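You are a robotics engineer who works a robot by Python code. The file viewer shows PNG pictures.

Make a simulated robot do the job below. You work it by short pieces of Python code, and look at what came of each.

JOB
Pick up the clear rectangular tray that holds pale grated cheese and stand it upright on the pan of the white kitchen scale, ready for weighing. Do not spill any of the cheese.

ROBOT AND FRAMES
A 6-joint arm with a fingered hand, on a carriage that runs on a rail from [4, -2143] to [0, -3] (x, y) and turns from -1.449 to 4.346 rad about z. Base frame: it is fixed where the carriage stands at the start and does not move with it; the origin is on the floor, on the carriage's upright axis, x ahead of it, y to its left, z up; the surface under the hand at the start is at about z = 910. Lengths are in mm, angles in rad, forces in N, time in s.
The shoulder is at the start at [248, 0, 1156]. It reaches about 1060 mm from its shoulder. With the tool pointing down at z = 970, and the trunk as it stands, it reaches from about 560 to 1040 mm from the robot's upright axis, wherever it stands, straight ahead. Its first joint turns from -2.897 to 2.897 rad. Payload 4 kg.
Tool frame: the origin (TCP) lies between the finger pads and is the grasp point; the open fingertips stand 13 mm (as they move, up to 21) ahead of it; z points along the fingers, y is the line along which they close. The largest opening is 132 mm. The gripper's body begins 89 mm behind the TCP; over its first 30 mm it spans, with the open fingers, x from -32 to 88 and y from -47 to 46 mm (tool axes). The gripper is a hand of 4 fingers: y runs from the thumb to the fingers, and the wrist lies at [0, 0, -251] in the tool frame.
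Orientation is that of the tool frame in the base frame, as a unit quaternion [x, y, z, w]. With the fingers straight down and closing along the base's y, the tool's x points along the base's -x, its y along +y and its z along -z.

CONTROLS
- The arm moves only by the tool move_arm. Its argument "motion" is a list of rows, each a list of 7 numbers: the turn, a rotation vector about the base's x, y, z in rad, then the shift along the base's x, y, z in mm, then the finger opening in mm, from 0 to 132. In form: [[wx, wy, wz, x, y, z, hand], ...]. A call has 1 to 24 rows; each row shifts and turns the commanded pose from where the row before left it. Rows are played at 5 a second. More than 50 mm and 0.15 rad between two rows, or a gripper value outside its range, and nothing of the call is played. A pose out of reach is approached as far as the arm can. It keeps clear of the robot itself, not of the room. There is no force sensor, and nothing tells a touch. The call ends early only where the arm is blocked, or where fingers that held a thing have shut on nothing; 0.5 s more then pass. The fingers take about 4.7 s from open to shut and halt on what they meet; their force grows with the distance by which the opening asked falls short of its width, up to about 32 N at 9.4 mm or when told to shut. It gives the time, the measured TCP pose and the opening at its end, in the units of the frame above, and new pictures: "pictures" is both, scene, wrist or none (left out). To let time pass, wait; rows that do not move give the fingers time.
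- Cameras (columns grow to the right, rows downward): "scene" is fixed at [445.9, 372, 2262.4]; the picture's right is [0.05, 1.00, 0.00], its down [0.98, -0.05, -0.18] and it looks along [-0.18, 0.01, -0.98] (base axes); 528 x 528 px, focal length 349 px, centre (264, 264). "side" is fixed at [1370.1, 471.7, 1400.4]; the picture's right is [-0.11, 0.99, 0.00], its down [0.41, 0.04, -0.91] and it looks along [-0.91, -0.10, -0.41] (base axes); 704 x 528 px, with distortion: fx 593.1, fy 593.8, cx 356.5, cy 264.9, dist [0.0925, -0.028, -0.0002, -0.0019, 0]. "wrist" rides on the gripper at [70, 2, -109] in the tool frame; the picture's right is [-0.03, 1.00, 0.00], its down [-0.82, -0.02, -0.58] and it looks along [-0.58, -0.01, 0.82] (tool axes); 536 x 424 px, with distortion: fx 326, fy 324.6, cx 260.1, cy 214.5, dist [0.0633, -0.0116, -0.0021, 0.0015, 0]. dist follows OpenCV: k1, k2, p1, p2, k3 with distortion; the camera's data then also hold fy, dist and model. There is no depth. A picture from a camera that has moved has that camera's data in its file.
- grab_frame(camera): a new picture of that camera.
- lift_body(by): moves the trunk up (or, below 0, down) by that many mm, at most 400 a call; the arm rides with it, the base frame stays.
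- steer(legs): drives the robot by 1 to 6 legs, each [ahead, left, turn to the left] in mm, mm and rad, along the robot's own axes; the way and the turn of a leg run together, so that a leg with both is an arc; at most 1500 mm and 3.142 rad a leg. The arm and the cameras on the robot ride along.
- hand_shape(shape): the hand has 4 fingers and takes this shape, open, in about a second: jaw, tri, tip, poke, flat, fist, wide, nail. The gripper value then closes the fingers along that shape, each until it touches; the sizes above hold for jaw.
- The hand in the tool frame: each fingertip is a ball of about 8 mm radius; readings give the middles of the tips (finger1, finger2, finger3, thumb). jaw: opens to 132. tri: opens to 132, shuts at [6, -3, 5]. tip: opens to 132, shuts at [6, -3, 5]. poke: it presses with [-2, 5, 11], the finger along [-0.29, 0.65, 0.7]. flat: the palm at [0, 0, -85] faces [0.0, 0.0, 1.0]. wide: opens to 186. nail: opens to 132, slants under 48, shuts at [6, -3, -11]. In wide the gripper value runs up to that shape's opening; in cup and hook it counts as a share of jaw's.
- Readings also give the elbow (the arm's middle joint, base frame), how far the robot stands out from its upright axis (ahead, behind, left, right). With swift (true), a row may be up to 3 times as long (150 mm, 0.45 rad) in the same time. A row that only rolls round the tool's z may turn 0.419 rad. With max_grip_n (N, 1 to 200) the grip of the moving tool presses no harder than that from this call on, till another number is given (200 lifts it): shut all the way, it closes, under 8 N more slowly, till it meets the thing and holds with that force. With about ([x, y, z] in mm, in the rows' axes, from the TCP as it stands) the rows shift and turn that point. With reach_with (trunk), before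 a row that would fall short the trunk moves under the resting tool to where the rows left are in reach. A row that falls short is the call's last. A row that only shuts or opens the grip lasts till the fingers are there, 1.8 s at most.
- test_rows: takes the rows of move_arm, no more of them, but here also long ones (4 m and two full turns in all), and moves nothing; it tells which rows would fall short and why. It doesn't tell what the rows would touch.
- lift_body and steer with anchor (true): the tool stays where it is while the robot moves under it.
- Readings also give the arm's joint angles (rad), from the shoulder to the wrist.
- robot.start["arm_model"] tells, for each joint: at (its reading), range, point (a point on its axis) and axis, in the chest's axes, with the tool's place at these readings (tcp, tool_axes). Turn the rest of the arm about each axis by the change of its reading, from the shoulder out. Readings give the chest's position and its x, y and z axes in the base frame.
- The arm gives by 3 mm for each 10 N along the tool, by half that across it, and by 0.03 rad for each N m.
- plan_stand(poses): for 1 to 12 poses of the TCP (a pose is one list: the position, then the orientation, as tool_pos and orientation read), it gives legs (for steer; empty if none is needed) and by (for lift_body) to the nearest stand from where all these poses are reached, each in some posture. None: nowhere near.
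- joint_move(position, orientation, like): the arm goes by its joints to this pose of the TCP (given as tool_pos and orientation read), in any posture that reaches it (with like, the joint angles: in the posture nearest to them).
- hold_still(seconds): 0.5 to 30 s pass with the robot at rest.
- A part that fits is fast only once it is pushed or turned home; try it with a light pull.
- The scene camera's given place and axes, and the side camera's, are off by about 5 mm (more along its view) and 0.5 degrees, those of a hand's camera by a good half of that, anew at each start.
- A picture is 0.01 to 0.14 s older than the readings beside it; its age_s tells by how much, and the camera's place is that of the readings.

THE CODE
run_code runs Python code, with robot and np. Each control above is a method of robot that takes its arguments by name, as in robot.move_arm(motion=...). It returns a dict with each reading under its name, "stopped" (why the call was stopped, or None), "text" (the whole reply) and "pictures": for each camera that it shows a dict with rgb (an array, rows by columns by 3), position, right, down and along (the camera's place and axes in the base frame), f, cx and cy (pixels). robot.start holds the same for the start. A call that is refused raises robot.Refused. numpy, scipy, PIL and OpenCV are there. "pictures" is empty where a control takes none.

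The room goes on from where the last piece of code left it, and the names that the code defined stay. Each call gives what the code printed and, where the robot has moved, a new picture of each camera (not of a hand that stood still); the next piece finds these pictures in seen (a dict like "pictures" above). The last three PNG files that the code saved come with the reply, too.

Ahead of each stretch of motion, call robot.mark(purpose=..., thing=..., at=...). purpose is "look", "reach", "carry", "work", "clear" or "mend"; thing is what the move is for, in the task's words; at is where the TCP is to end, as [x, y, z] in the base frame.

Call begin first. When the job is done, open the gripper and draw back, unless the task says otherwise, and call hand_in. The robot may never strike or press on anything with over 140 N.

Request:
begin()

```text
The code runs in /workdir/runs/start0.
t: 0.0
tool_pos: [160.0, 731.6, 1199.9]
orientation: [0.0, 1.0, 0.0, 0.0]
grip_width: 131.8
shape: jaw
fingertips: [[18.6, 74.1, 4.8], [-17.9, 73.3, 4.5], [-18.1, -74.1, 5.5], [18.0, -73.8, 5.1]]
joint angles: [-1.691, 0.942, 0.0, 0.525, 0.0, 1.674, 0.12]
elbow: [204.5, 364.2, 1372.0]
trunk travel left (down, up): [-471.0, 157.0]
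robot x, y, heading: [0.9, 2.4, -0.001]
stands out: [348.0, 300.0, 814.0, 2373.0]
chest position: [248.8, -0.5, 1155.1]
chest axes: [[1.0, 0.0, 0.0], [0.0, 1.0, 0.0], [0.0, 0.0, 1.0]]
at 0 s; pictures: scene, wrist, side
```

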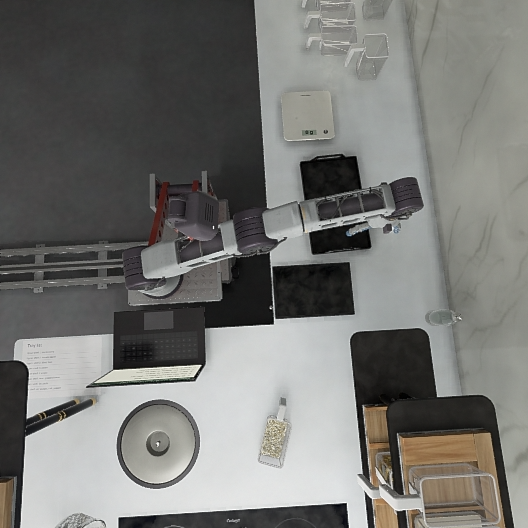

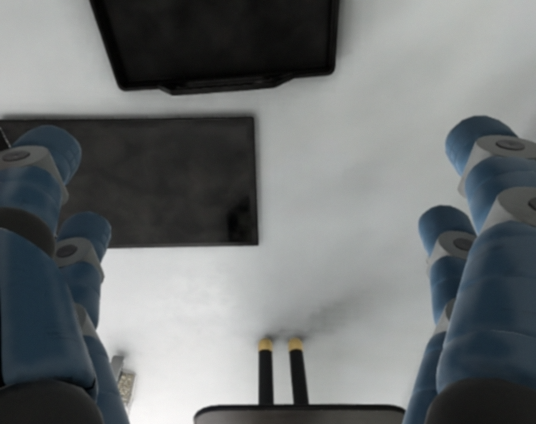

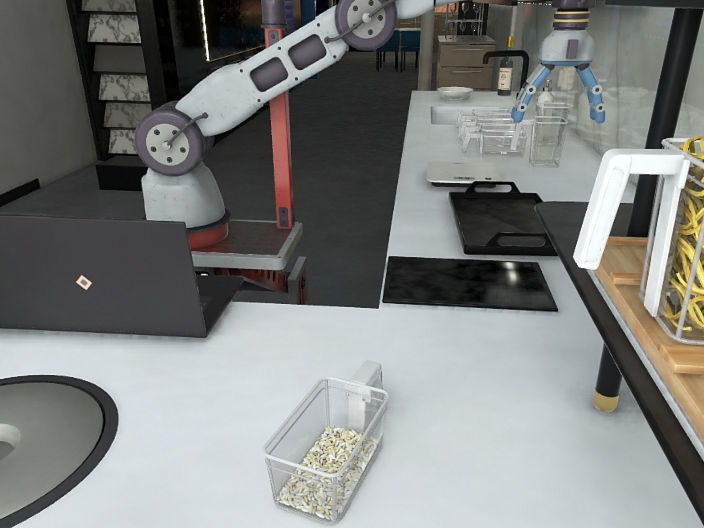

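```python
from PIL import Image
import cv2, json
S=robot.start
print(S.keys())
for k,v in S.items():
    if k not in('pictures','text'): print(k,v)
P=S['pictures']
for k,v in P.items():
    print(k,{a:b for a,b in v.items() if a!='rgb'})
def crop(p,box,s,name):
    im=Image.fromarray(np.asarray(p['rgb']).astype(np.uint8)).crop(box)
    im=im.resize((im.width*s,im.height*s),Image.BICUBIC); im.save(name)
crop(P['scene'],(235,385,315,480),10,'a.png')
crop(P['side'],(250,345,410,528),6,'b.png')
crop(P['scene'],(0,0,528,528),2,'c.png')
```

```text
dict_keys(['stopped', 'text', 't', 'tool_pos', 'orientation', 'grip_width', 'shape', 'fingertips', 'joint angles', 'elbow', 'trunk travel left (down, up)', 'robot x, y, heading', 'stands out', 'chest position', 'chest axes', 'pictures', 'arm_model'])
stopped None
t 0.0
tool_pos [160.0, 731.6, 1199.9]
orientation [0.0, 1.0, 0.0, 0.0]
grip_width 131.8
shape jaw
fingertips [[18.6, 74.1, 4.8], [-17.9, 73.3, 4.5], [-18.1, -74.1, 5.5], [18.0, -73.8, 5.1]]
joint angles [-1.691, 0.942, 0.0, 0.525, 0.0, 1.674, 0.12]
elbow [204.5, 364.2, 1372.0]
trunk travel left (down, up) [-471.0, 157.0]
robot x, y, heading [0.9, 2.4, -0.001]
stands out [348.0, 300.0, 814.0, 2373.0]
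chest position [248.8, -0.5, 1155.1]
chest axes [[1.0, 0.0, 0.0], [0.0, 1.0, 0.0], [0.0, 0.0, 1.0]]
arm_model {'at': [-1.69087, 0.94265, 0.0, 0.52569, 0.0, 1.67325, 0.12008], 'range': [[-2.86234, 2.86234], [-1.46608, 2.05949], [0.0, 0.0], [0.03491, 2.56563], [-2.86234, 2.86234], [-2.00713, 2.00713], [-3.00197, 3.00197]], 'point': [[0.0, 0.0, -162.5], [0.0, 0.0, 0.0], [-12.3, 102.2, 74.7], [-43.9, 364.0, 216.7], [-57.7, 478.7, 268.9], [-88.2, 731.3, 295.0], [-88.2, 731.2, 225.0]], 'axis': [[0.0, 0.0, -1.0], [-0.9928, -0.1197, 0.0], [0.0, 0.0, 0.0], [-0.9928, -0.1197, 0.0], [-0.1191, 0.9876, 0.1022], [-0.9928, -0.1197, -0.0001], [0.0001, -0.0001, -1.0]], 'slides': [False, False, False, False, False, False, False], 'tcp': [-88.2, 731.2, 43.6], 'tool_axes': [[-1.0, 0.0, -0.0001], [0.0, 1.0, -0.0001], [0.0001, -0.0001, -1.0]]}
scene {'position': array([ 445.9,  372. , 2262.4]), 'right': array([0.0471, 0.9989, 0.    ]), 'down': array([ 0.9827, -0.0463, -0.1793]), 'along': array([-0.1791,  0.0084, -0.9838]), 'f': 348.8, 'cx': 264.0, 'cy': 264.0, 'age_s': 0.034}
wrist {'position': array([  89.8,  731.1, 1306.9]), 'right': array([2.590e-02, 9.997e-01, 2.000e-04]), 'down': array([ 0.8161, -0.0213,  0.5775]), 'along': array([ 0.5774, -0.0148, -0.8164]), 'f': 326.0, 'cx': 260.1, 'cy': 214.5, 'fy': 324.6, 'dist': array([ 0.0633, -0.0116, -0.0021,  0.0015,  0.    ]), 'model': 'radial', 'age_s': 0.02}
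side {'position': array([1370.1,  471.7, 1400.4]), 'right': array([-0.1054,  0.9944,  0.    ]), 'down': array([ 0.405 ,  0.0429, -0.9133]), 'along': array([-0.9082, -0.0963, -0.4073]), 'f': 593.1, 'cx': 356.5, 'cy': 264.9, 'fy': 593.8, 'dist': array([ 0.0925, -0.028 , -0.0002, -0.0019,  0.    ]), 'model': 'radial', 'age_s': 0.026}
at 0 s; pictures: a.png, b.png, c.png
```

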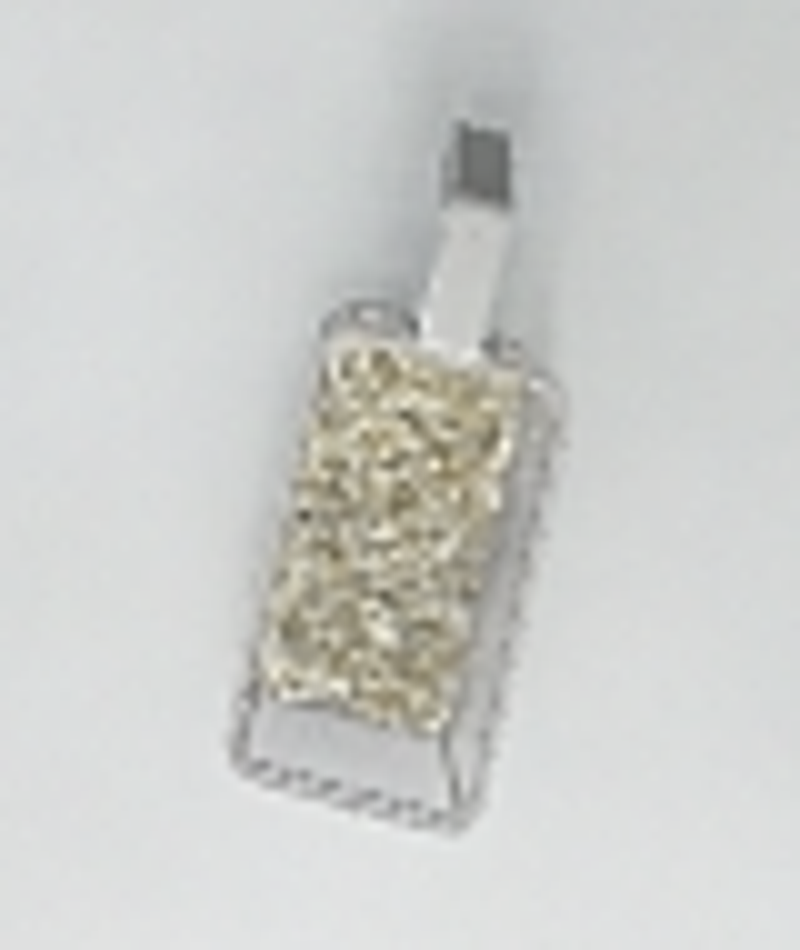

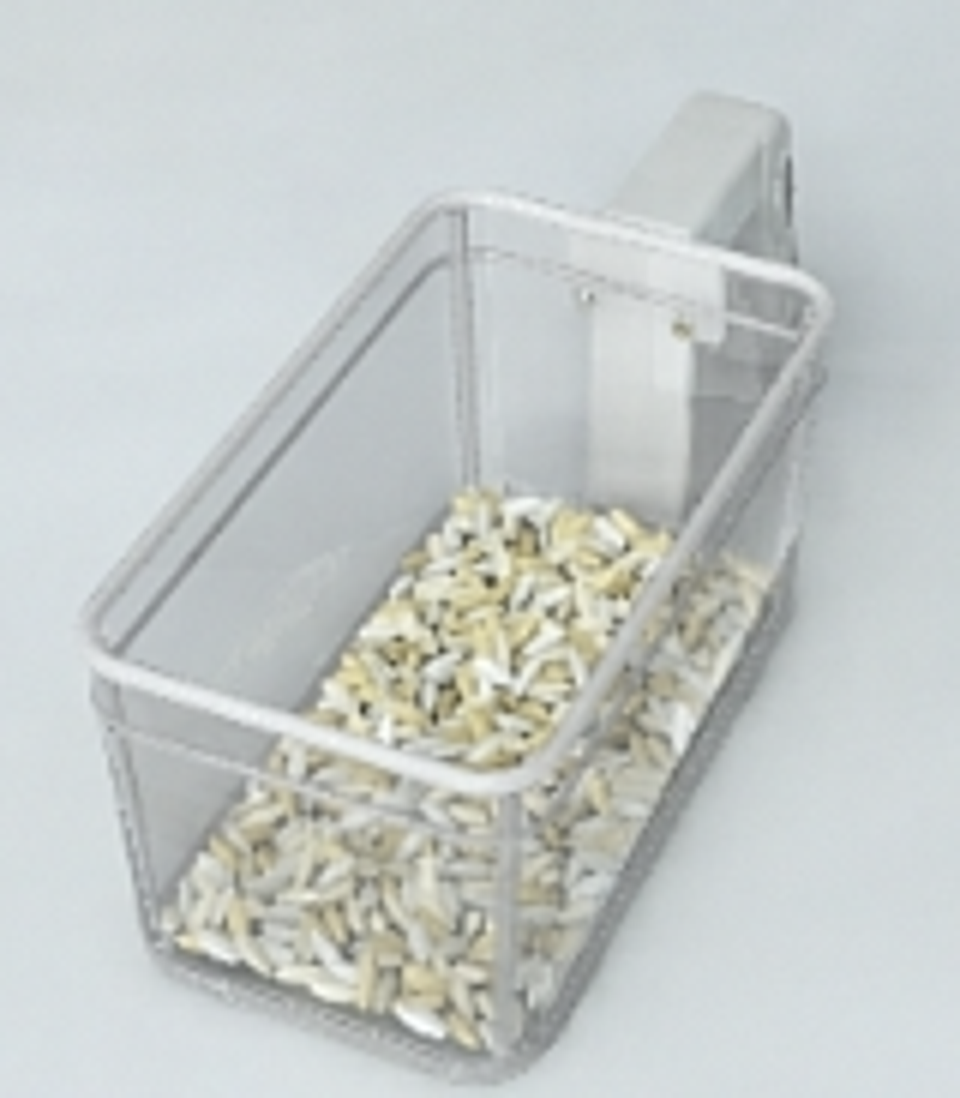

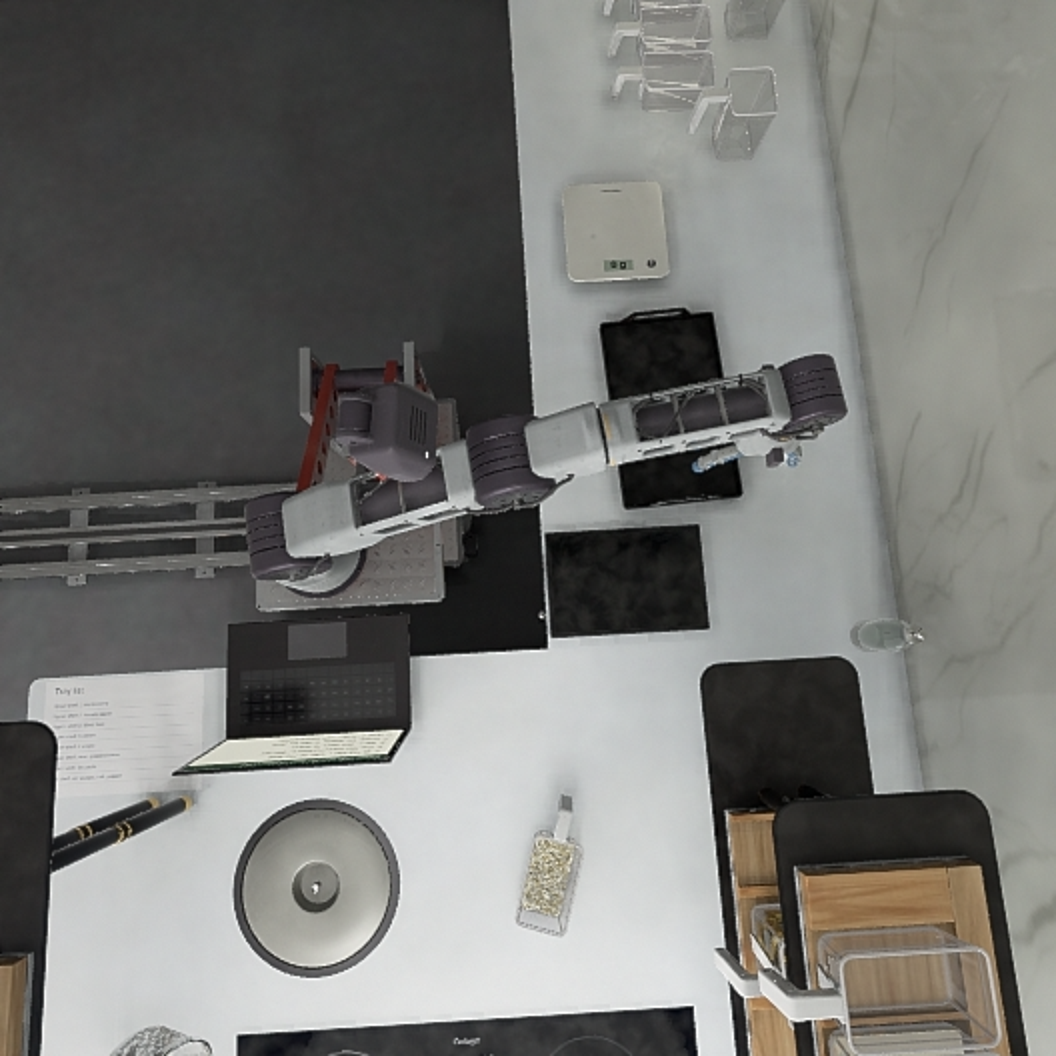

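```python
np.set_printoptions(precision=1,suppress=True)
def Kof(p):
    return np.array([[p['f'],0,p['cx']],[0,p.get('fy',p['f']),p['cy']],[0,0,1.]]), np.array(p.get('dist',np.zeros(5)),float)
def Rof(p): return np.stack([p['right'],p['down'],p['along']],1)
def ray(p,uv):
    K,d=Kof(p)
    x=cv2.undistortPoints(np.array([[uv]],float),K,d)[0,0]
    v=Rof(p)@np.array([x[0],x[1],1]); return np.array(p['position'],float),v/np.linalg.norm(v)
def onz(p,uv,z):
    o,v=ray(p,uv); return o+v*(z-o[2])/v[2]
def proj(p,X):
    K,d=Kof(p); X=np.atleast_2d(np.array(X,float))
    c=(X-p['position'])@Rof(p)
    return cv2.projectPoints(c,np.zeros(3),np.zeros(3),K,d)[0][:,0]
def tri(*obs):
    A=np.zeros((3,3));b=np.zeros(3);rs=[ray(p,uv) for p,uv in obs]
    for o,v in rs:
        M=np.eye(3)-np.outer(v,v);A+=M;b+=M@o
    X=np.linalg.solve(A,b)
    return X,[round(float(np.linalg.norm(np.cross(X-o,v))),1) for o,v in rs]
sc,sd,wr=P['scene'],P['side'],P['wrist']
A=lambda x,y:(235+x/10-.5,385+y/10-.5)
B=lambda x,y:(250+x/6-.5,345+y/6-.5)
print('rim near-left',tri((sc,A(238,770)),(sd,B(88,645))))
print('rim near-right',tri((sc,A(468,830)),(sd,B(515,785))))
print('rim far-right',tri((sc,A(560,385)),(sd,B(825,285))))
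print('rim far-left',tri((sc,A(335,335)),(sd,B(445,195))))
print('handle top L',tri((sc,A(450,205)),(sd,B(700,95))))
print('handle top R',tri((sc,A(510,215)),(sd,B(775,110))))
for nm,uv in dict(nl=(150,965),nr=(510,1085),fr=(800,610)).items(): print(nm,onz(sd,B(*uv),910))
# black board corners
print('board',tri((sc,(354,314.5)),(sd,(558,311)),(wr,(258,245))))
print('board',tri((sc,(349,262.5)),(sd,(538,262)),(wr,(254,117))))
print('board',tri((sc,(275.5,318.5)),(sd,(382,302))))
print('counter corner',tri((sc,(273.5,323.5)),(sd,(378,308))))
crop(sc,(270,78,350,158),12,'a.png')
crop(sd,(415,140,535,210),9,'b.png')
crop(sd,(500,0,704,460),3,'c.png')
```

```text
rim near-left (array([894.7, 328.4, 971.1]), [3.0, 3.0])
rim near-right (array([917.6, 405.8, 969. ]), [3.0, 3.0])
rim far-right (array([776.8, 447.2, 968.8]), [1.5, 1.5])
rim far-left (array([756.6, 368.4, 970.6]), [2.9, 2.9])
handle top L (array([715.1, 414.3, 971.1]), [0.7, 0.7])
handle top R (array([719.5, 433. , 971.5]), [1.4, 1.4])
nl [904.4 335.5 910. ]
nr [923.7 402.1 910. ]
fr [803.4 443.5 910. ]
board (array([421.1, 720.4, 909.9]), [8.3, 5.9, 7.2])
board (array([217.1, 720.6, 910.8]), [7.8, 4.1, 6.0])
board (array([413.6, 417.4, 900. ]), [0.5, 0.5])
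counter corner (array([432.1, 410.1, 897.1]), [0.8, 0.8])
at 0 s; pictures: a.png, b.png, c.png
```

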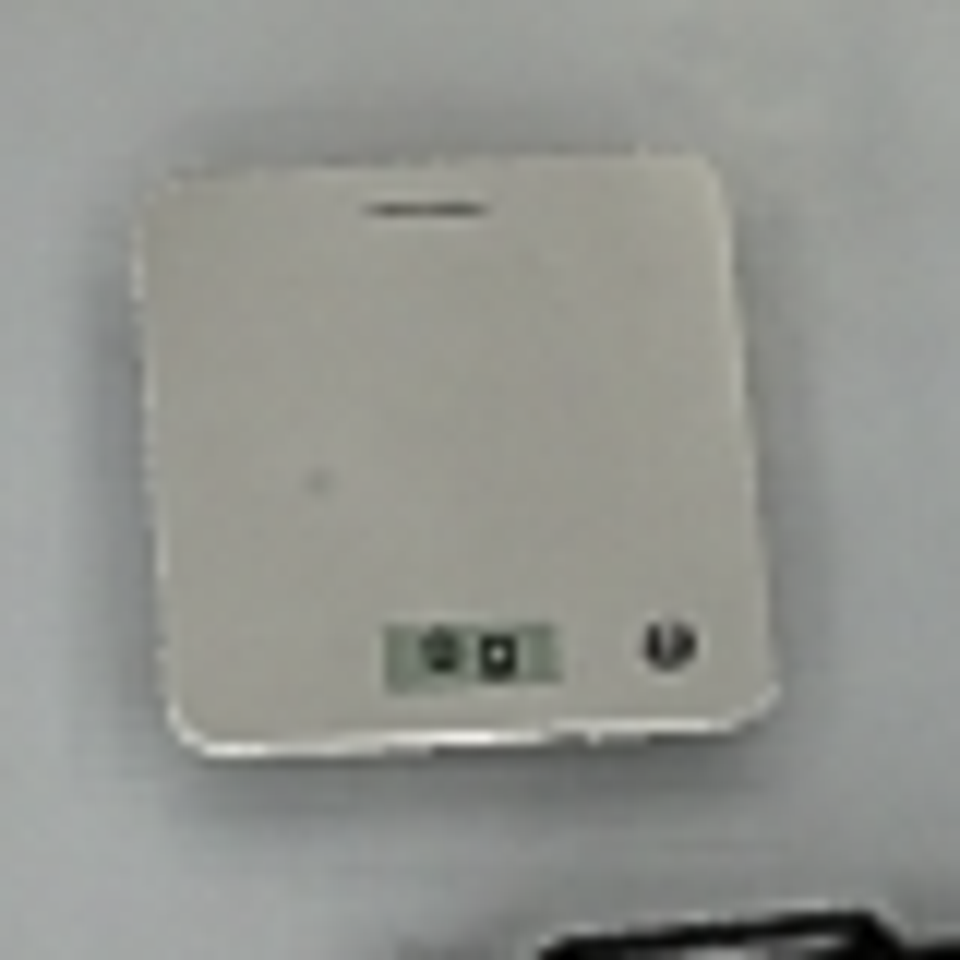

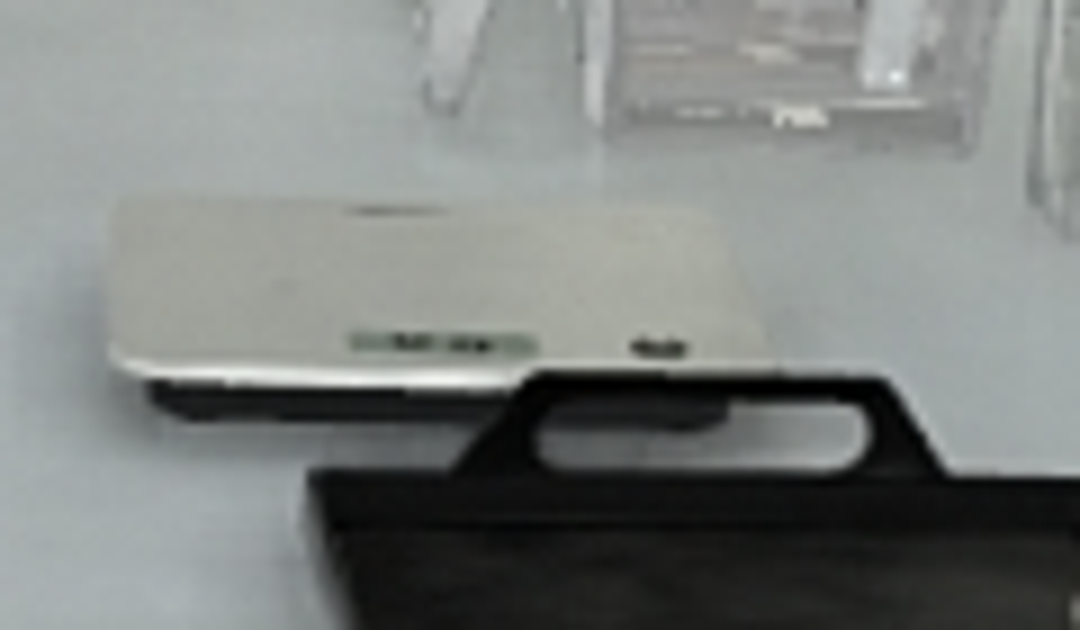

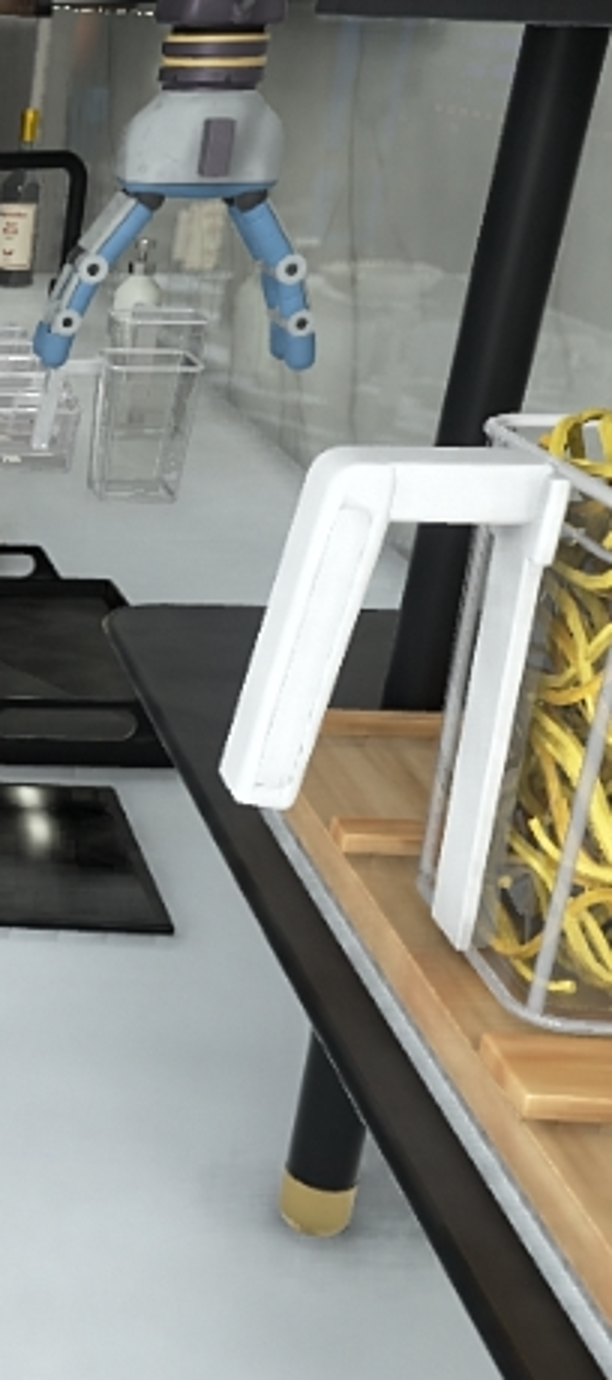

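```python
A2=lambda x,y:(270+x/12-.5,78+y/12-.5)
B2=lambda x,y:(415+x/9-.5,140+y/9-.5)
print('button',tri((sc,A2(668,645)),(sd,B2(658,347))))
print('display',tri((sc,A2(472,657)),(sd,B2(443,343))))
print('logo',tri((sc,A2(425,209)),(sd,B2(397,210))))
print('spot',tri((sc,A2(318,481)),(sd,B2(284,287))))
for c in [(130,175),(720,148),(782,725),(168,757)]: print(onz(sc,A2(*c),925))
print('lower shelf corner',tri((sc,(352,334)),(sd,(536,204))))
print('upper shelf corner',tri((sc,(388,402)),(sd,(606,3))))
print('laptop top R',tri((sc,(195,380)),(sd,(185,222))))
print('laptop base R',tri((sc,(204,307)),(sd,(243,278))))
print('leg', tri((wr,(265,343)),(sd,(605,405))))
print('pasta handle tip', tri((sc,(360,476)),(sd,(586,266))))
def avg(cam,n=8):
    fr=[robot.grab_frame(camera=cam)['pictures'][cam] for _ in range(n)]
    p=dict(fr[-1]); p['rgb']=np.mean([f['rgb'] for f in fr],0); return p
sc0,sd0,wr0=avg('scene'),avg('side'),avg('wrist')
print(np.abs(sc0['rgb']-sc['rgb']).mean())
crop(sc0,(335,170,435,260),10,'a.png')
crop(sd0,(500,0,620,135),8,'b.png')
crop(wr0,(0,0,536,424),2,'c.png')
```

```text
button (array([-351.5,  670.1,  922.7]), [3.6, 3.6])
display (array([-350.2,  601.4,  922.7]), [3.8, 3.8])
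logo (array([-525.7,  596.2,  921.9]), [2.9, 2.9])
spot (array([-421.5,  552.4,  921. ]), [3.9, 3.9])
[-541.7  488.5  925. ]
[-542.6  699.7  925. ]
[-317.8  703.1  925. ]
[-315.8  489.2  925. ]
lower shelf corner (array([ 479.5,  653. , 1115.3]), [1.5, 1.5])
upper shelf corner (array([ 634.2,  660.6, 1389.4]), [2.8, 2.8])
laptop top R (array([ 598.9,  145.5, 1109.6]), [0.4, 0.4])
laptop base R (array([357. , 143.9, 908. ]), [0.4, 0.4])
leg (array([693. , 726.2, 911.6]), [0.8, 0.8])
pasta handle tip (array([ 870.7,  622.6, 1185.1]), [1.0, 1.0])
0.6472418311906948
at 0 s; pictures: a.png, b.png, c.png
```

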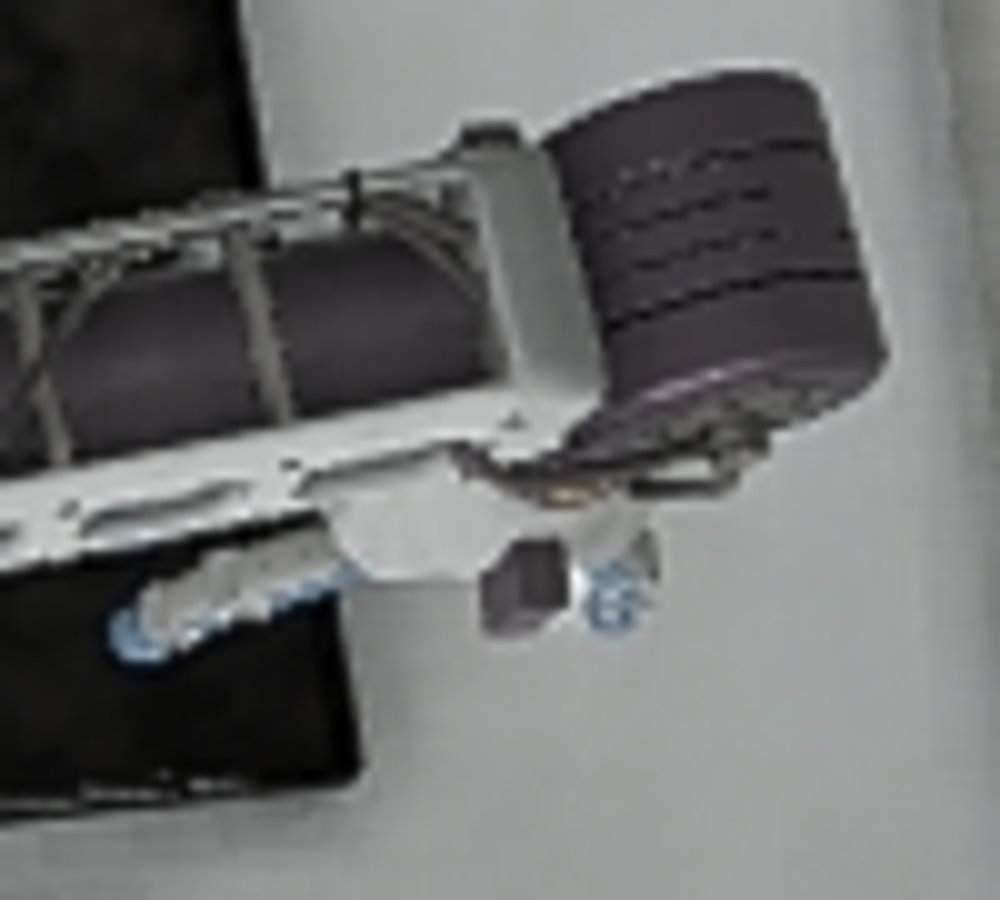

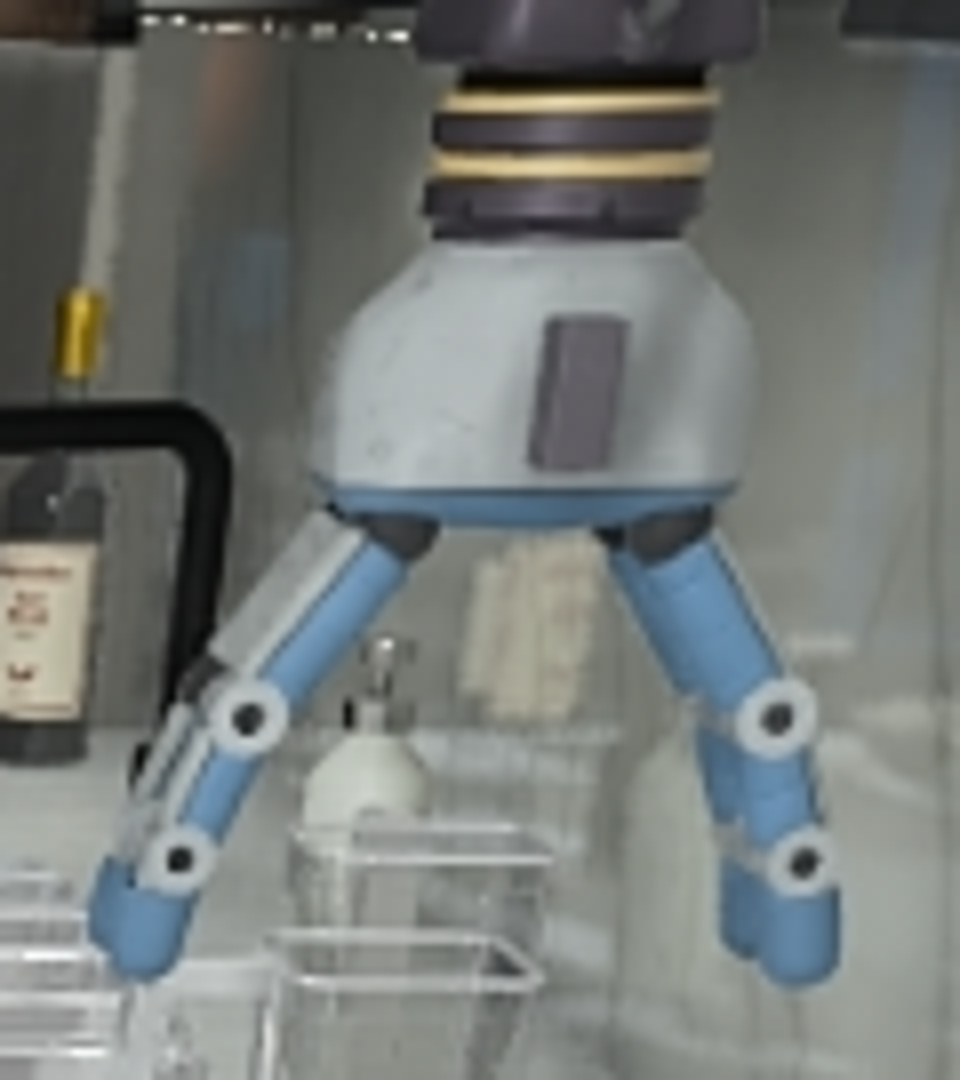

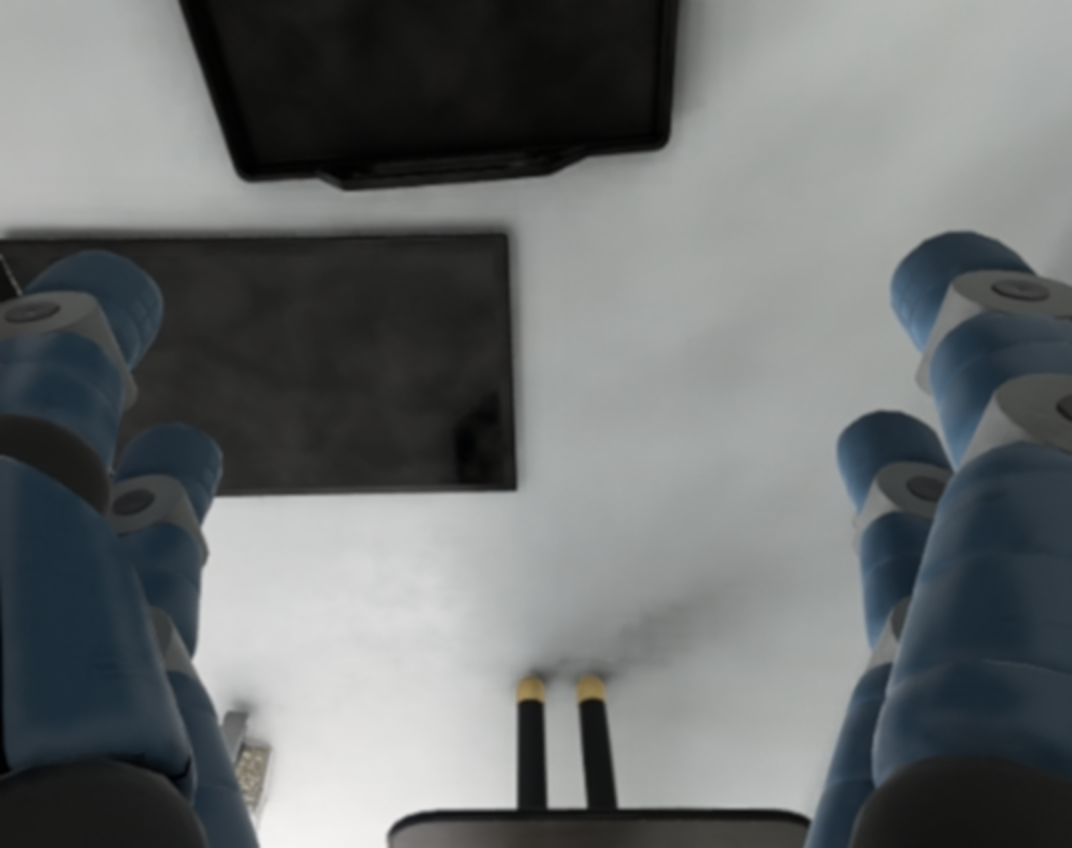

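```python
from scipy.spatial.transform import Rotation as Ro
from scipy.optimize import least_squares
def tips(r):
    R=Ro.from_quat(r['orientation']).as_matrix()
    return np.array(r['tool_pos'])+np.array(r['fingertips'])@R.T
T0=tips(S); print(T0)
print('side',(proj(sd,T0)+.5-[500,0])*8)
print('scene',(proj(sc,T0)+.5-[335,170])*10)
print('wrist',(proj(wr,T0)+.5)*2)
crop(sc0,(265,235,385,335),9,'a.png')
crop(sd0,(370,230,570,320),6,'b.png')
crop(sd0,(120,0,420,200),4,'c.png')
print((proj(sd,[[248.8+55,6,1155.1],[204.5+50,370.2,1372]])+.5-[120,0])*4)
```

```text
[[ 141.4  805.7 1195.1]
 [ 177.9  804.9 1195.4]
 [ 178.1  657.5 1194.4]
 [ 142.   657.8 1194.8]]
side [[763.5 898.1]
 [800.  923.6]
 [151.2 924.4]
 [132.2 896.5]]
scene [[613.4 542.3]
 [624.5 653.3]
 [158.5 676.1]
 [149.3 565.5]]
wrist [[945.8 295.6]
 [880.3 457.5]
 [194.1 469.2]
 [131.4 318.4]]
[[189.6 568.8]
 [986.   58.6]]
at 0 s; pictures: a.png, b.png, c.png
```

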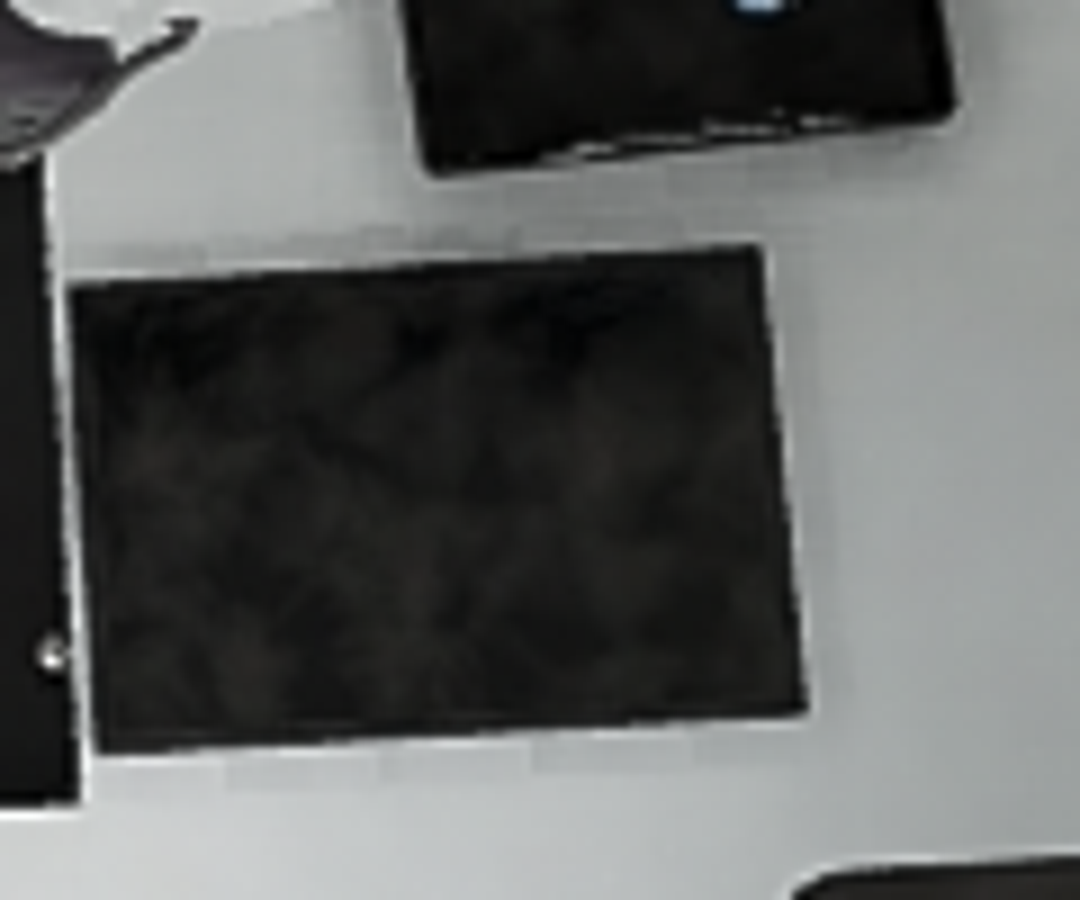

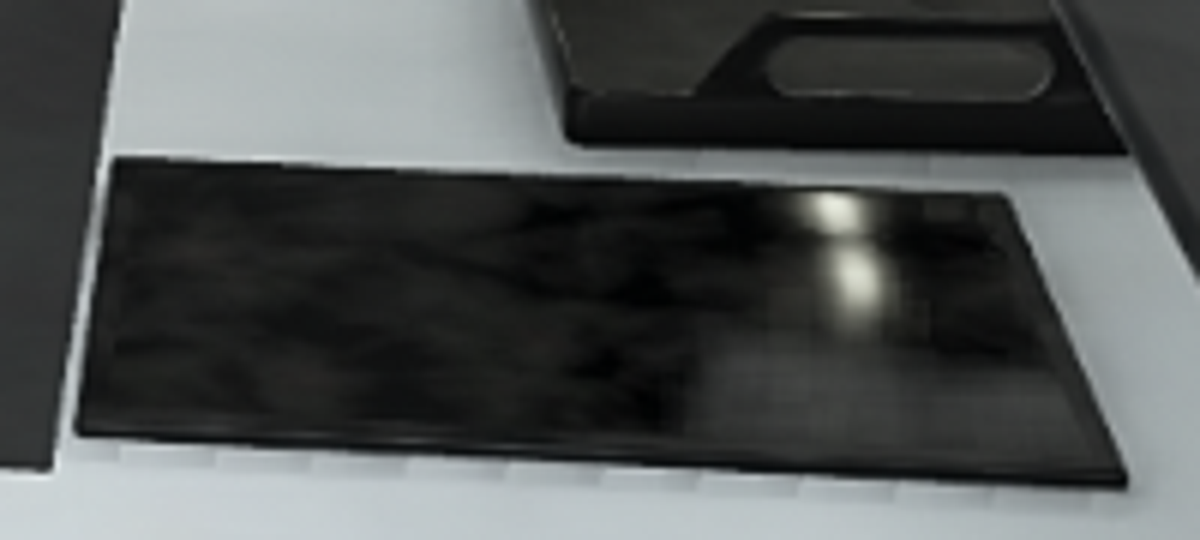

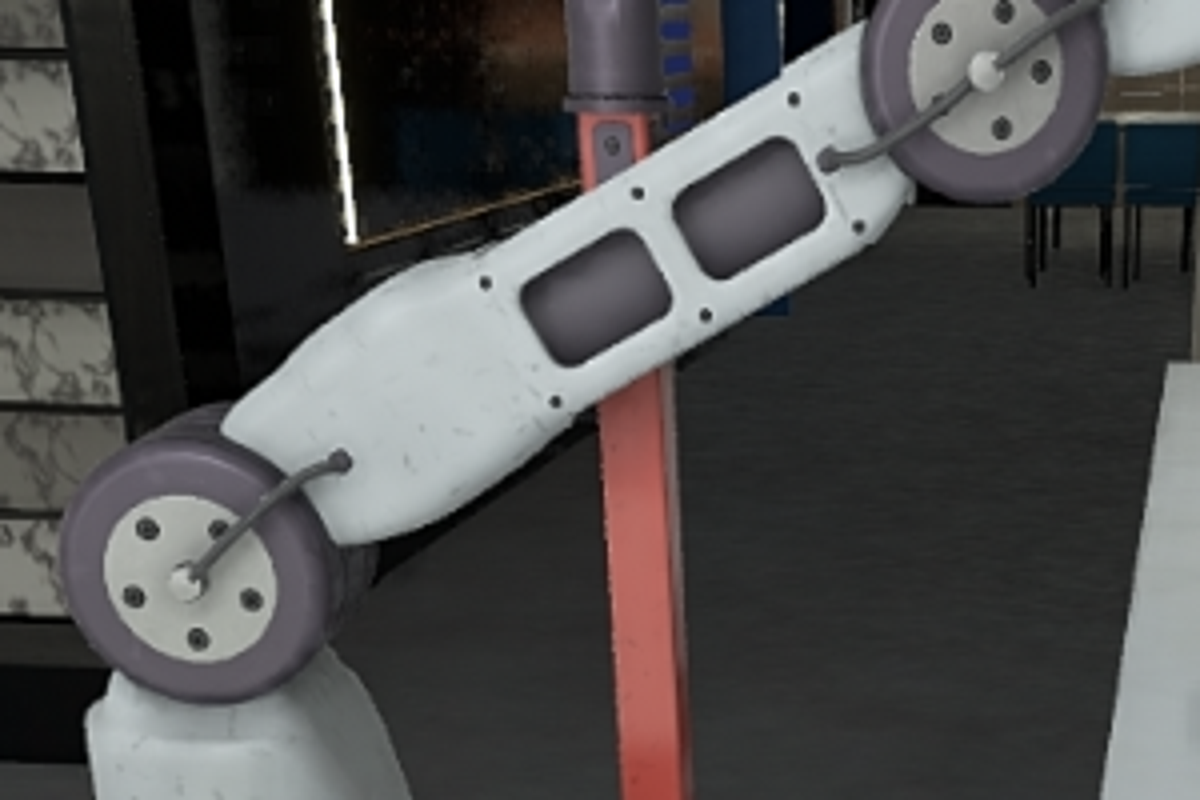

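```python
def C(x0,y0,s): return lambda x,y:(x0+x/s-.5,y0+y/s-.5)
a3=C(265,235,9); b3=C(370,230,6); w2=C(0,0,2); a4=C(335,170,10); b4=C(500,0,8); b5=C(120,0,4)
def adj(p,d):
    q=dict(p); R=Rof(p); U,_,Vt=np.linalg.svd(R); R=U@Vt
    R2=R@Ro.from_rotvec(d[:3]).as_matrix()
    q['position']=np.array(p['position'])+R@d[3:]; q['right'],q['down'],q['along']=R2.T; return q
# (kind, picture, uv, sigma)
pts={
 'b1':[('sc',sc,a3(808,713),.5),('sd',sd,b3(1128,476),.5),('wr',wr,w2(517,490),.5)],
 'b2':[('sc',sc,a3(762,243),.5),('sd',sd,b3(1006,195),.5),('wr',wr,w2(507,235),.8)],
 'b3':[('sc',sc,a3(98,755),.5),('sd',sd,b3(76,423),.5)],
 'b4':[('sc',sc,a3(68,286),.5),('sd',sd,b3(113,156),.5)],
 'cc':[('sc',sc,a3(82,803),.5),('sd',sd,b3(53,471),.5)],
 'btn':[('sc',sc,A2(668,645),.4),('sd',sd,B2(658,347),.4)],
 'dsp':[('sc',sc,A2(472,657),.4),('sd',sd,B2(443,343),.4)],
 'logo':[('sc',sc,A2(425,209),.4),('sd',sd,B2(397,210),.4)],
 'spot':[('sc',sc,A2(318,481),.4),('sd',sd,B2(284,287),.4)],
 'r1':[('sc',sc,A(238,770),1),('sd',sd,B(88,645),1.5)],
 'r2':[('sc',sc,A(468,830),1),('sd',sd,B(515,785),1.5)],
 'r3':[('sc',sc,A(560,385),1),('sd',sd,B(825,285),1.5)],
 'r4':[('sc',sc,A(335,335),1),('sd',sd,B(445,195),1.5)],
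 'h1':[('sc',sc,A(450,205),1),('sd',sd,B(700,95),1.5)],
 'leg':[('wr',wr,w2(531,695),1.5),('sd',sd,C(500,0,3)(319,1190),3)],
}
known=[('sd',sd,b4(140,938),T0[2],.8),('sd',sd,b4(798,943),T0[1],.8),('sc',sc,a4(140,632),T0[2],.7),('sc',sc,a4(612,605),T0[1],.8),
 ('sd',sd,b5(188,579),np.array([248.8+55,6,1155.1]),1.5),('sd',sd,b5(986,70),np.array([204.5+50,370.2,1372]),1.),
 ('wr',wr,w2(953,292),T0[0],3),('wr',wr,w2(886,457),T0[1],3),('wr',wr,w2(175,468),T0[2],3),('wr',wr,w2(103,308),T0[3],3)]
zfix={'cc':(910,2),'b1':(915,3),'b2':(915,3),'b3':(915,3),'b4':(915,3)}
same=[('b1','b2'),('b1','b3'),('b1','b4'),('btn','dsp'),('btn','logo'),('btn','spot')]
def BA():
    names=list(pts); X0=[tri(*[(o[1],o[2]) for o in pts[n]])[0] for n in names]
    ix={'sc':0,'sd':6,'wr':12}
    def res(x):
        r=[]; X=dict(zip(names,x[18:].reshape(-1,3))); cache={}
        def cam(k,p):
            if id(p) not in cache: cache[id(p)]=adj(p,x[ix[k]:ix[k]+6])
            return cache[id(p)]
        for k,s in (('sc',1),('sd',1),('wr',.6)):
            d=x[ix[k]:ix[k]+6]; r+=list(d[:3]/(.007*s))+list(d[3:]/(np.array([4,4,8])*s))
        for n in names:
            for k,p,uv,s in pts[n]: r+=list((proj(cam(k,p),X[n])[0]-uv)/s)
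        for k,p,uv,Y,s in known: r+=list((proj(cam(k,p),Y)[0]-uv)/s)
        for n,(z,s) in zfix.items(): r.append((X[n][2]-z)/s)
        for a,b in same: r.append((X[a][2]-X[b][2])/.5)
        return np.array(r)
    x0=np.r_[np.zeros(18),np.ravel(X0)]
    s=least_squares(res,x0,x_scale=np.r_[[.01]*3+[5]*3,[.01]*3+[5]*3,[.01]*3+[5]*3,[5]*(3*len(names))])
    D={k:s.x[i:i+6] for k,i in ix.items()}
    print('cost',s.cost,len(s.fun))
    for k in D: print(k,np.degrees(D[k][:3]).round(2).tolist(),D[k][3:])
    X=dict(zip(names,s.x[18:].reshape(-1,3)))
    for n in X: print(n,X[n])
    return D,X
D,X=BA()
SC,SD=adj(sc0,D['sc']),adj(sd0,D['sd'])
for nm,uv in dict(nl=(150,965),nr=(510,1085),fr=(800,610)).items(): print(nm,onz(SD,B(*uv),910))
def quat(yaw): return (Ro.from_rotvec([0,0,yaw])*Ro.from_quat([0,1,0,0])).as_quat().tolist()
r=robot.plan_stand(poses=[[836,387,960]+quat(-.28),[836,387,1100]+quat(-.28),[-445,596,975]+quat(1.57),[-445,596,1100]+quat(1.57)])
print(r['text'])
crop(sc0,(105,160,285,340),6,'a.png')
crop(sd0,(150,180,390,345),5,'b.png')
```

```text
cost 7.404559589465957 113
sc [-0.47, 0.16, 0.45] [1.1 2.3 1.2]
sd [0.11, -0.0, -0.04] [ 1.  -1.5 -0.7]
wr [-0.08, 0.08, -0.07] [1.5 0.2 4.6]
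b1 [426.  721.4 915. ]
b2 [224.1 721.1 915. ]
b3 [427.1 419.  915. ]
b4 [224.6 418.4 915.1]
cc [447.  413.2 909.3]
btn [-323.6  670.9  935.9]
dsp [-322.6  603.4  936. ]
logo [-493.8  598.2  936. ]
spot [-391.1  555.2  935.8]
r1 [903.4 329.4 982. ]
r2 [926.9 405.6 980.9]
r3 [787.5 447.4 979.9]
r4 [766.9 369.  981.1]
h1 [725.9 416.1 981.7]
leg [686.  728.5 924.2]
nl [901.  335.9 910. ]
nr [920.3 402.8 910. ]
fr [799.2 444.4 910. ]
legs: None
by: None
at 0 s; pictures: scene, wrist, side, a.png, b.png
```

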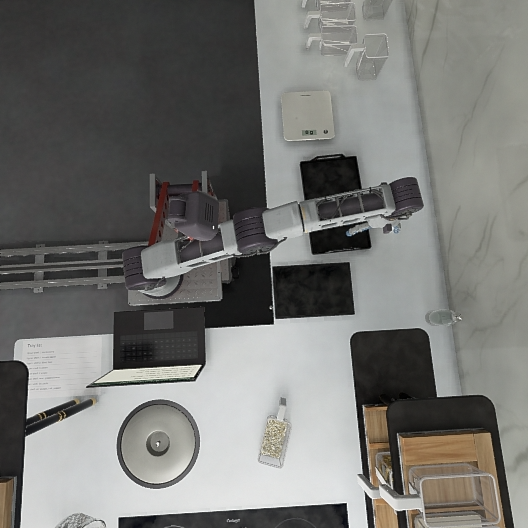

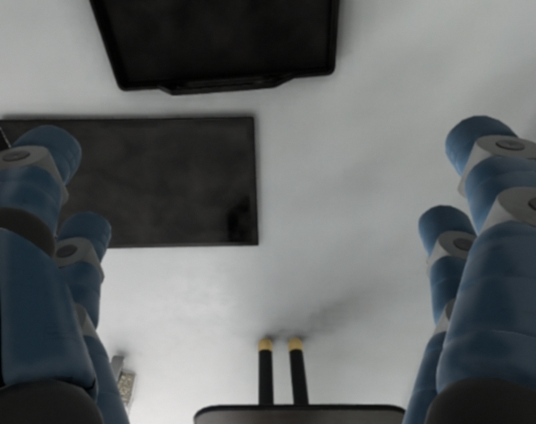

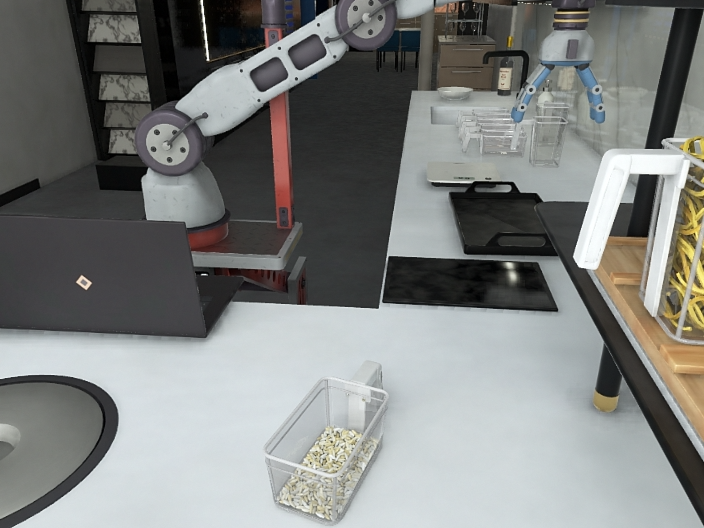

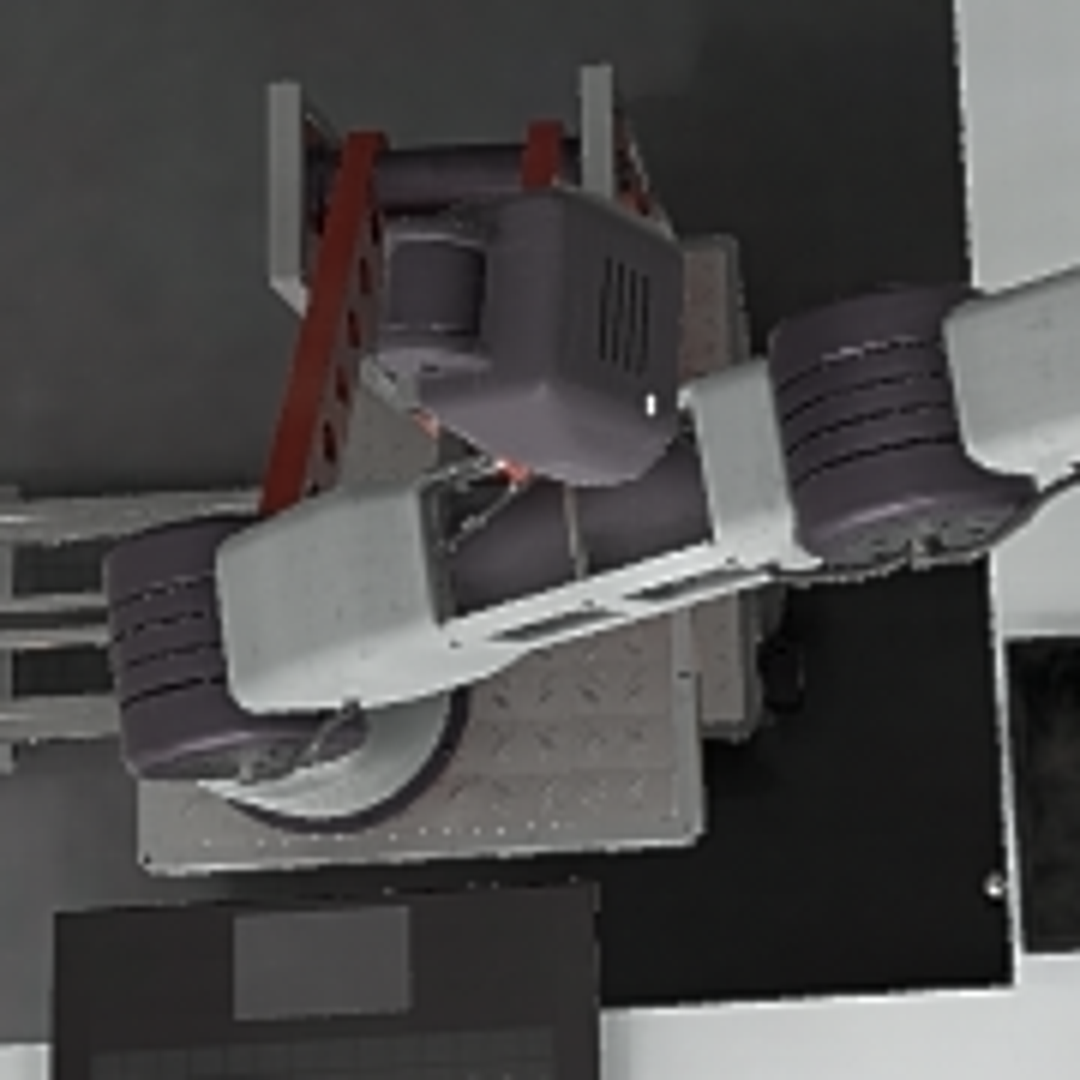

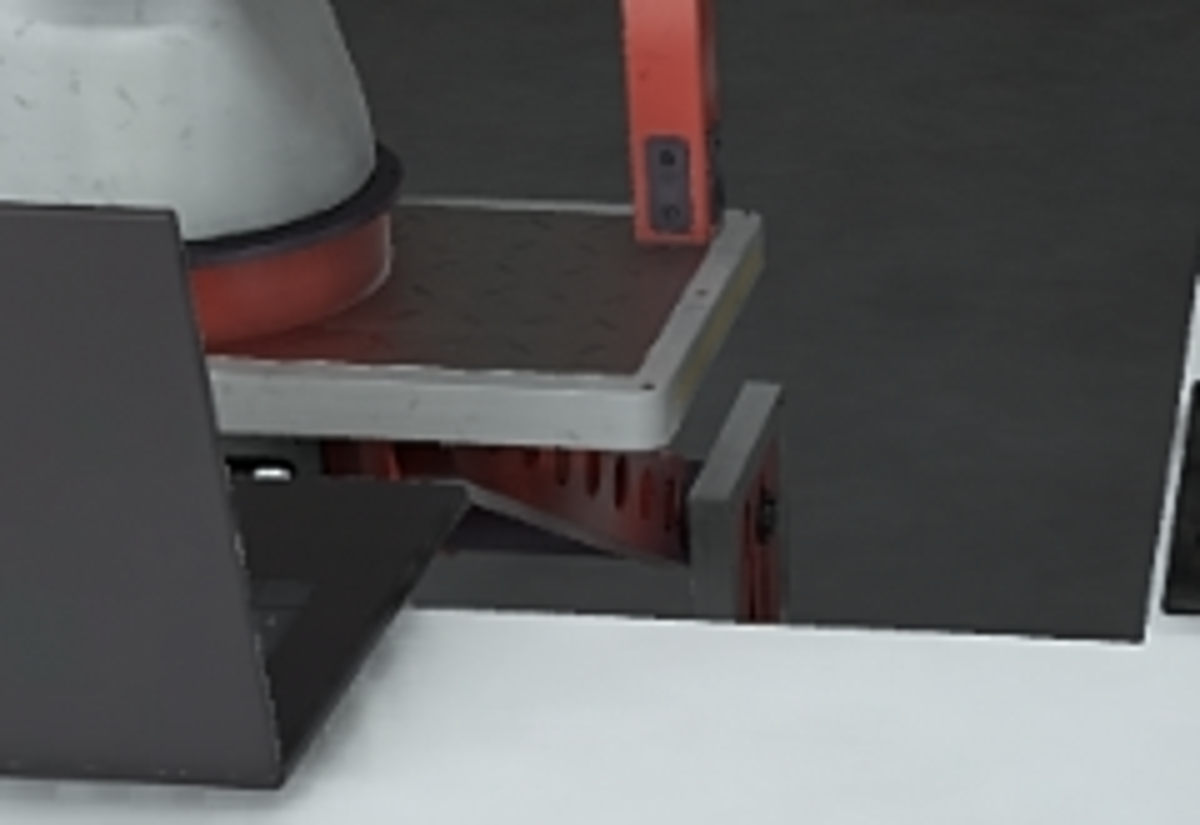

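```python
a6=C(105,160,6); b6=C(150,180,5)
print('plat corner screw',tri((SC,a6(692,832)),(SD,b6(648,386))))
print('plat side screw',tri((SC,a6(683,674)),(SD,b6(701,292))))
def onx(p,uv,x):
    o,v=ray(p,uv); return o+v*(x-o[0])/v[0]
print('plat top/bottom',onx(SD,b6(640,392),348),onx(SD,b6(640,450),348))
print('plat other corner',onz(SC,a6(143,872),960),onz(SC,a6(702,845),960))
print('laptop corner',tri((SC,a6(597,883)),(SD,b6(470,486))))
print('laptop other corner',onz(SC,a6(54,913),920))
print('laptop top R',tri((SC,(195,380)),(SD,b6(174,211))))
print('post base',onz(SD,b6(675,243),960))
print('lower shelf corner',tri((SC,(352,334)),(SD,(536,204))))
print('upper shelf corner',tri((SC,(388,402)),(SD,(606,3))))
for poses in ([[-420,598,985]+quat(1.57)],[[-420,598,985]+quat(3.14)],[[-420,598,985]+quat(0)],[[846,388,960]+quat(-.28)],[[846,388,960]+quat(2.86)],[[846,388,960]+quat(-.28),[-420,598,985]+quat(1.57)],[[-420,598,985]+quat(1.57),[-420,598,1100]+quat(1.57),[300,550,1100]+quat(.8)]):
    r=robot.plan_stand(poses=poses); print([p[:3] for p in poses],r['text'].replace('\n',' '))
```

```text
plat corner screw (array([341.8, 214.7, 953.4]), [0.5, 0.5])
plat side screw (array([241.8, 213.3, 953.3]), [0.4, 0.4])
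plat top/bottom [348.  212.5 953.5] [348.  211.2 929.1]
plat other corner [ 348.2 -123.5  960. ] [350.6 221.9 960. ]
laptop corner (array([368.1, 149.6, 920.1]), [0.1, 0.1])
laptop other corner [ 367.9 -194.8  920. ]
laptop top R (array([ 607.5,  148.5, 1116.6]), [0.3, 0.3])
post base [203.5 194.7 960. ]
lower shelf corner (array([ 493. ,  651.7, 1123.5]), [2.2, 2.2])
upper shelf corner (array([ 645. ,  659.2, 1392.9]), [2.2, 2.2])
[[-420, 598, 985]] legs: [[0.0, 0.0, 1.571]] by: 0.0
[[-420, 598, 985]] legs: [[0.0, 0.0, 1.571]] by: 0.0
[[-420, 598, 985]] legs: [[0.0, 0.0, 1.571]] by: 0.0
[[846, 388, 960]] legs: [[0.0, 0.0, 0.524]] by: -100.0
[[846, 388, 960]] legs: [[0.0, 0.0, 0.524]] by: -100.0
[[846, 388, 960], [-420, 598, 985]] legs: [[0.2, -73.0, 0.0], [0.0, 0.0, 1.047]] by: -100.0
[[-420, 598, 985], [-420, 598, 1100], [300, 550, 1100]] legs: [[0.0, 0.0, 1.571]] by: 0.0
at 0 s; pictures: scene, wrist, side
```

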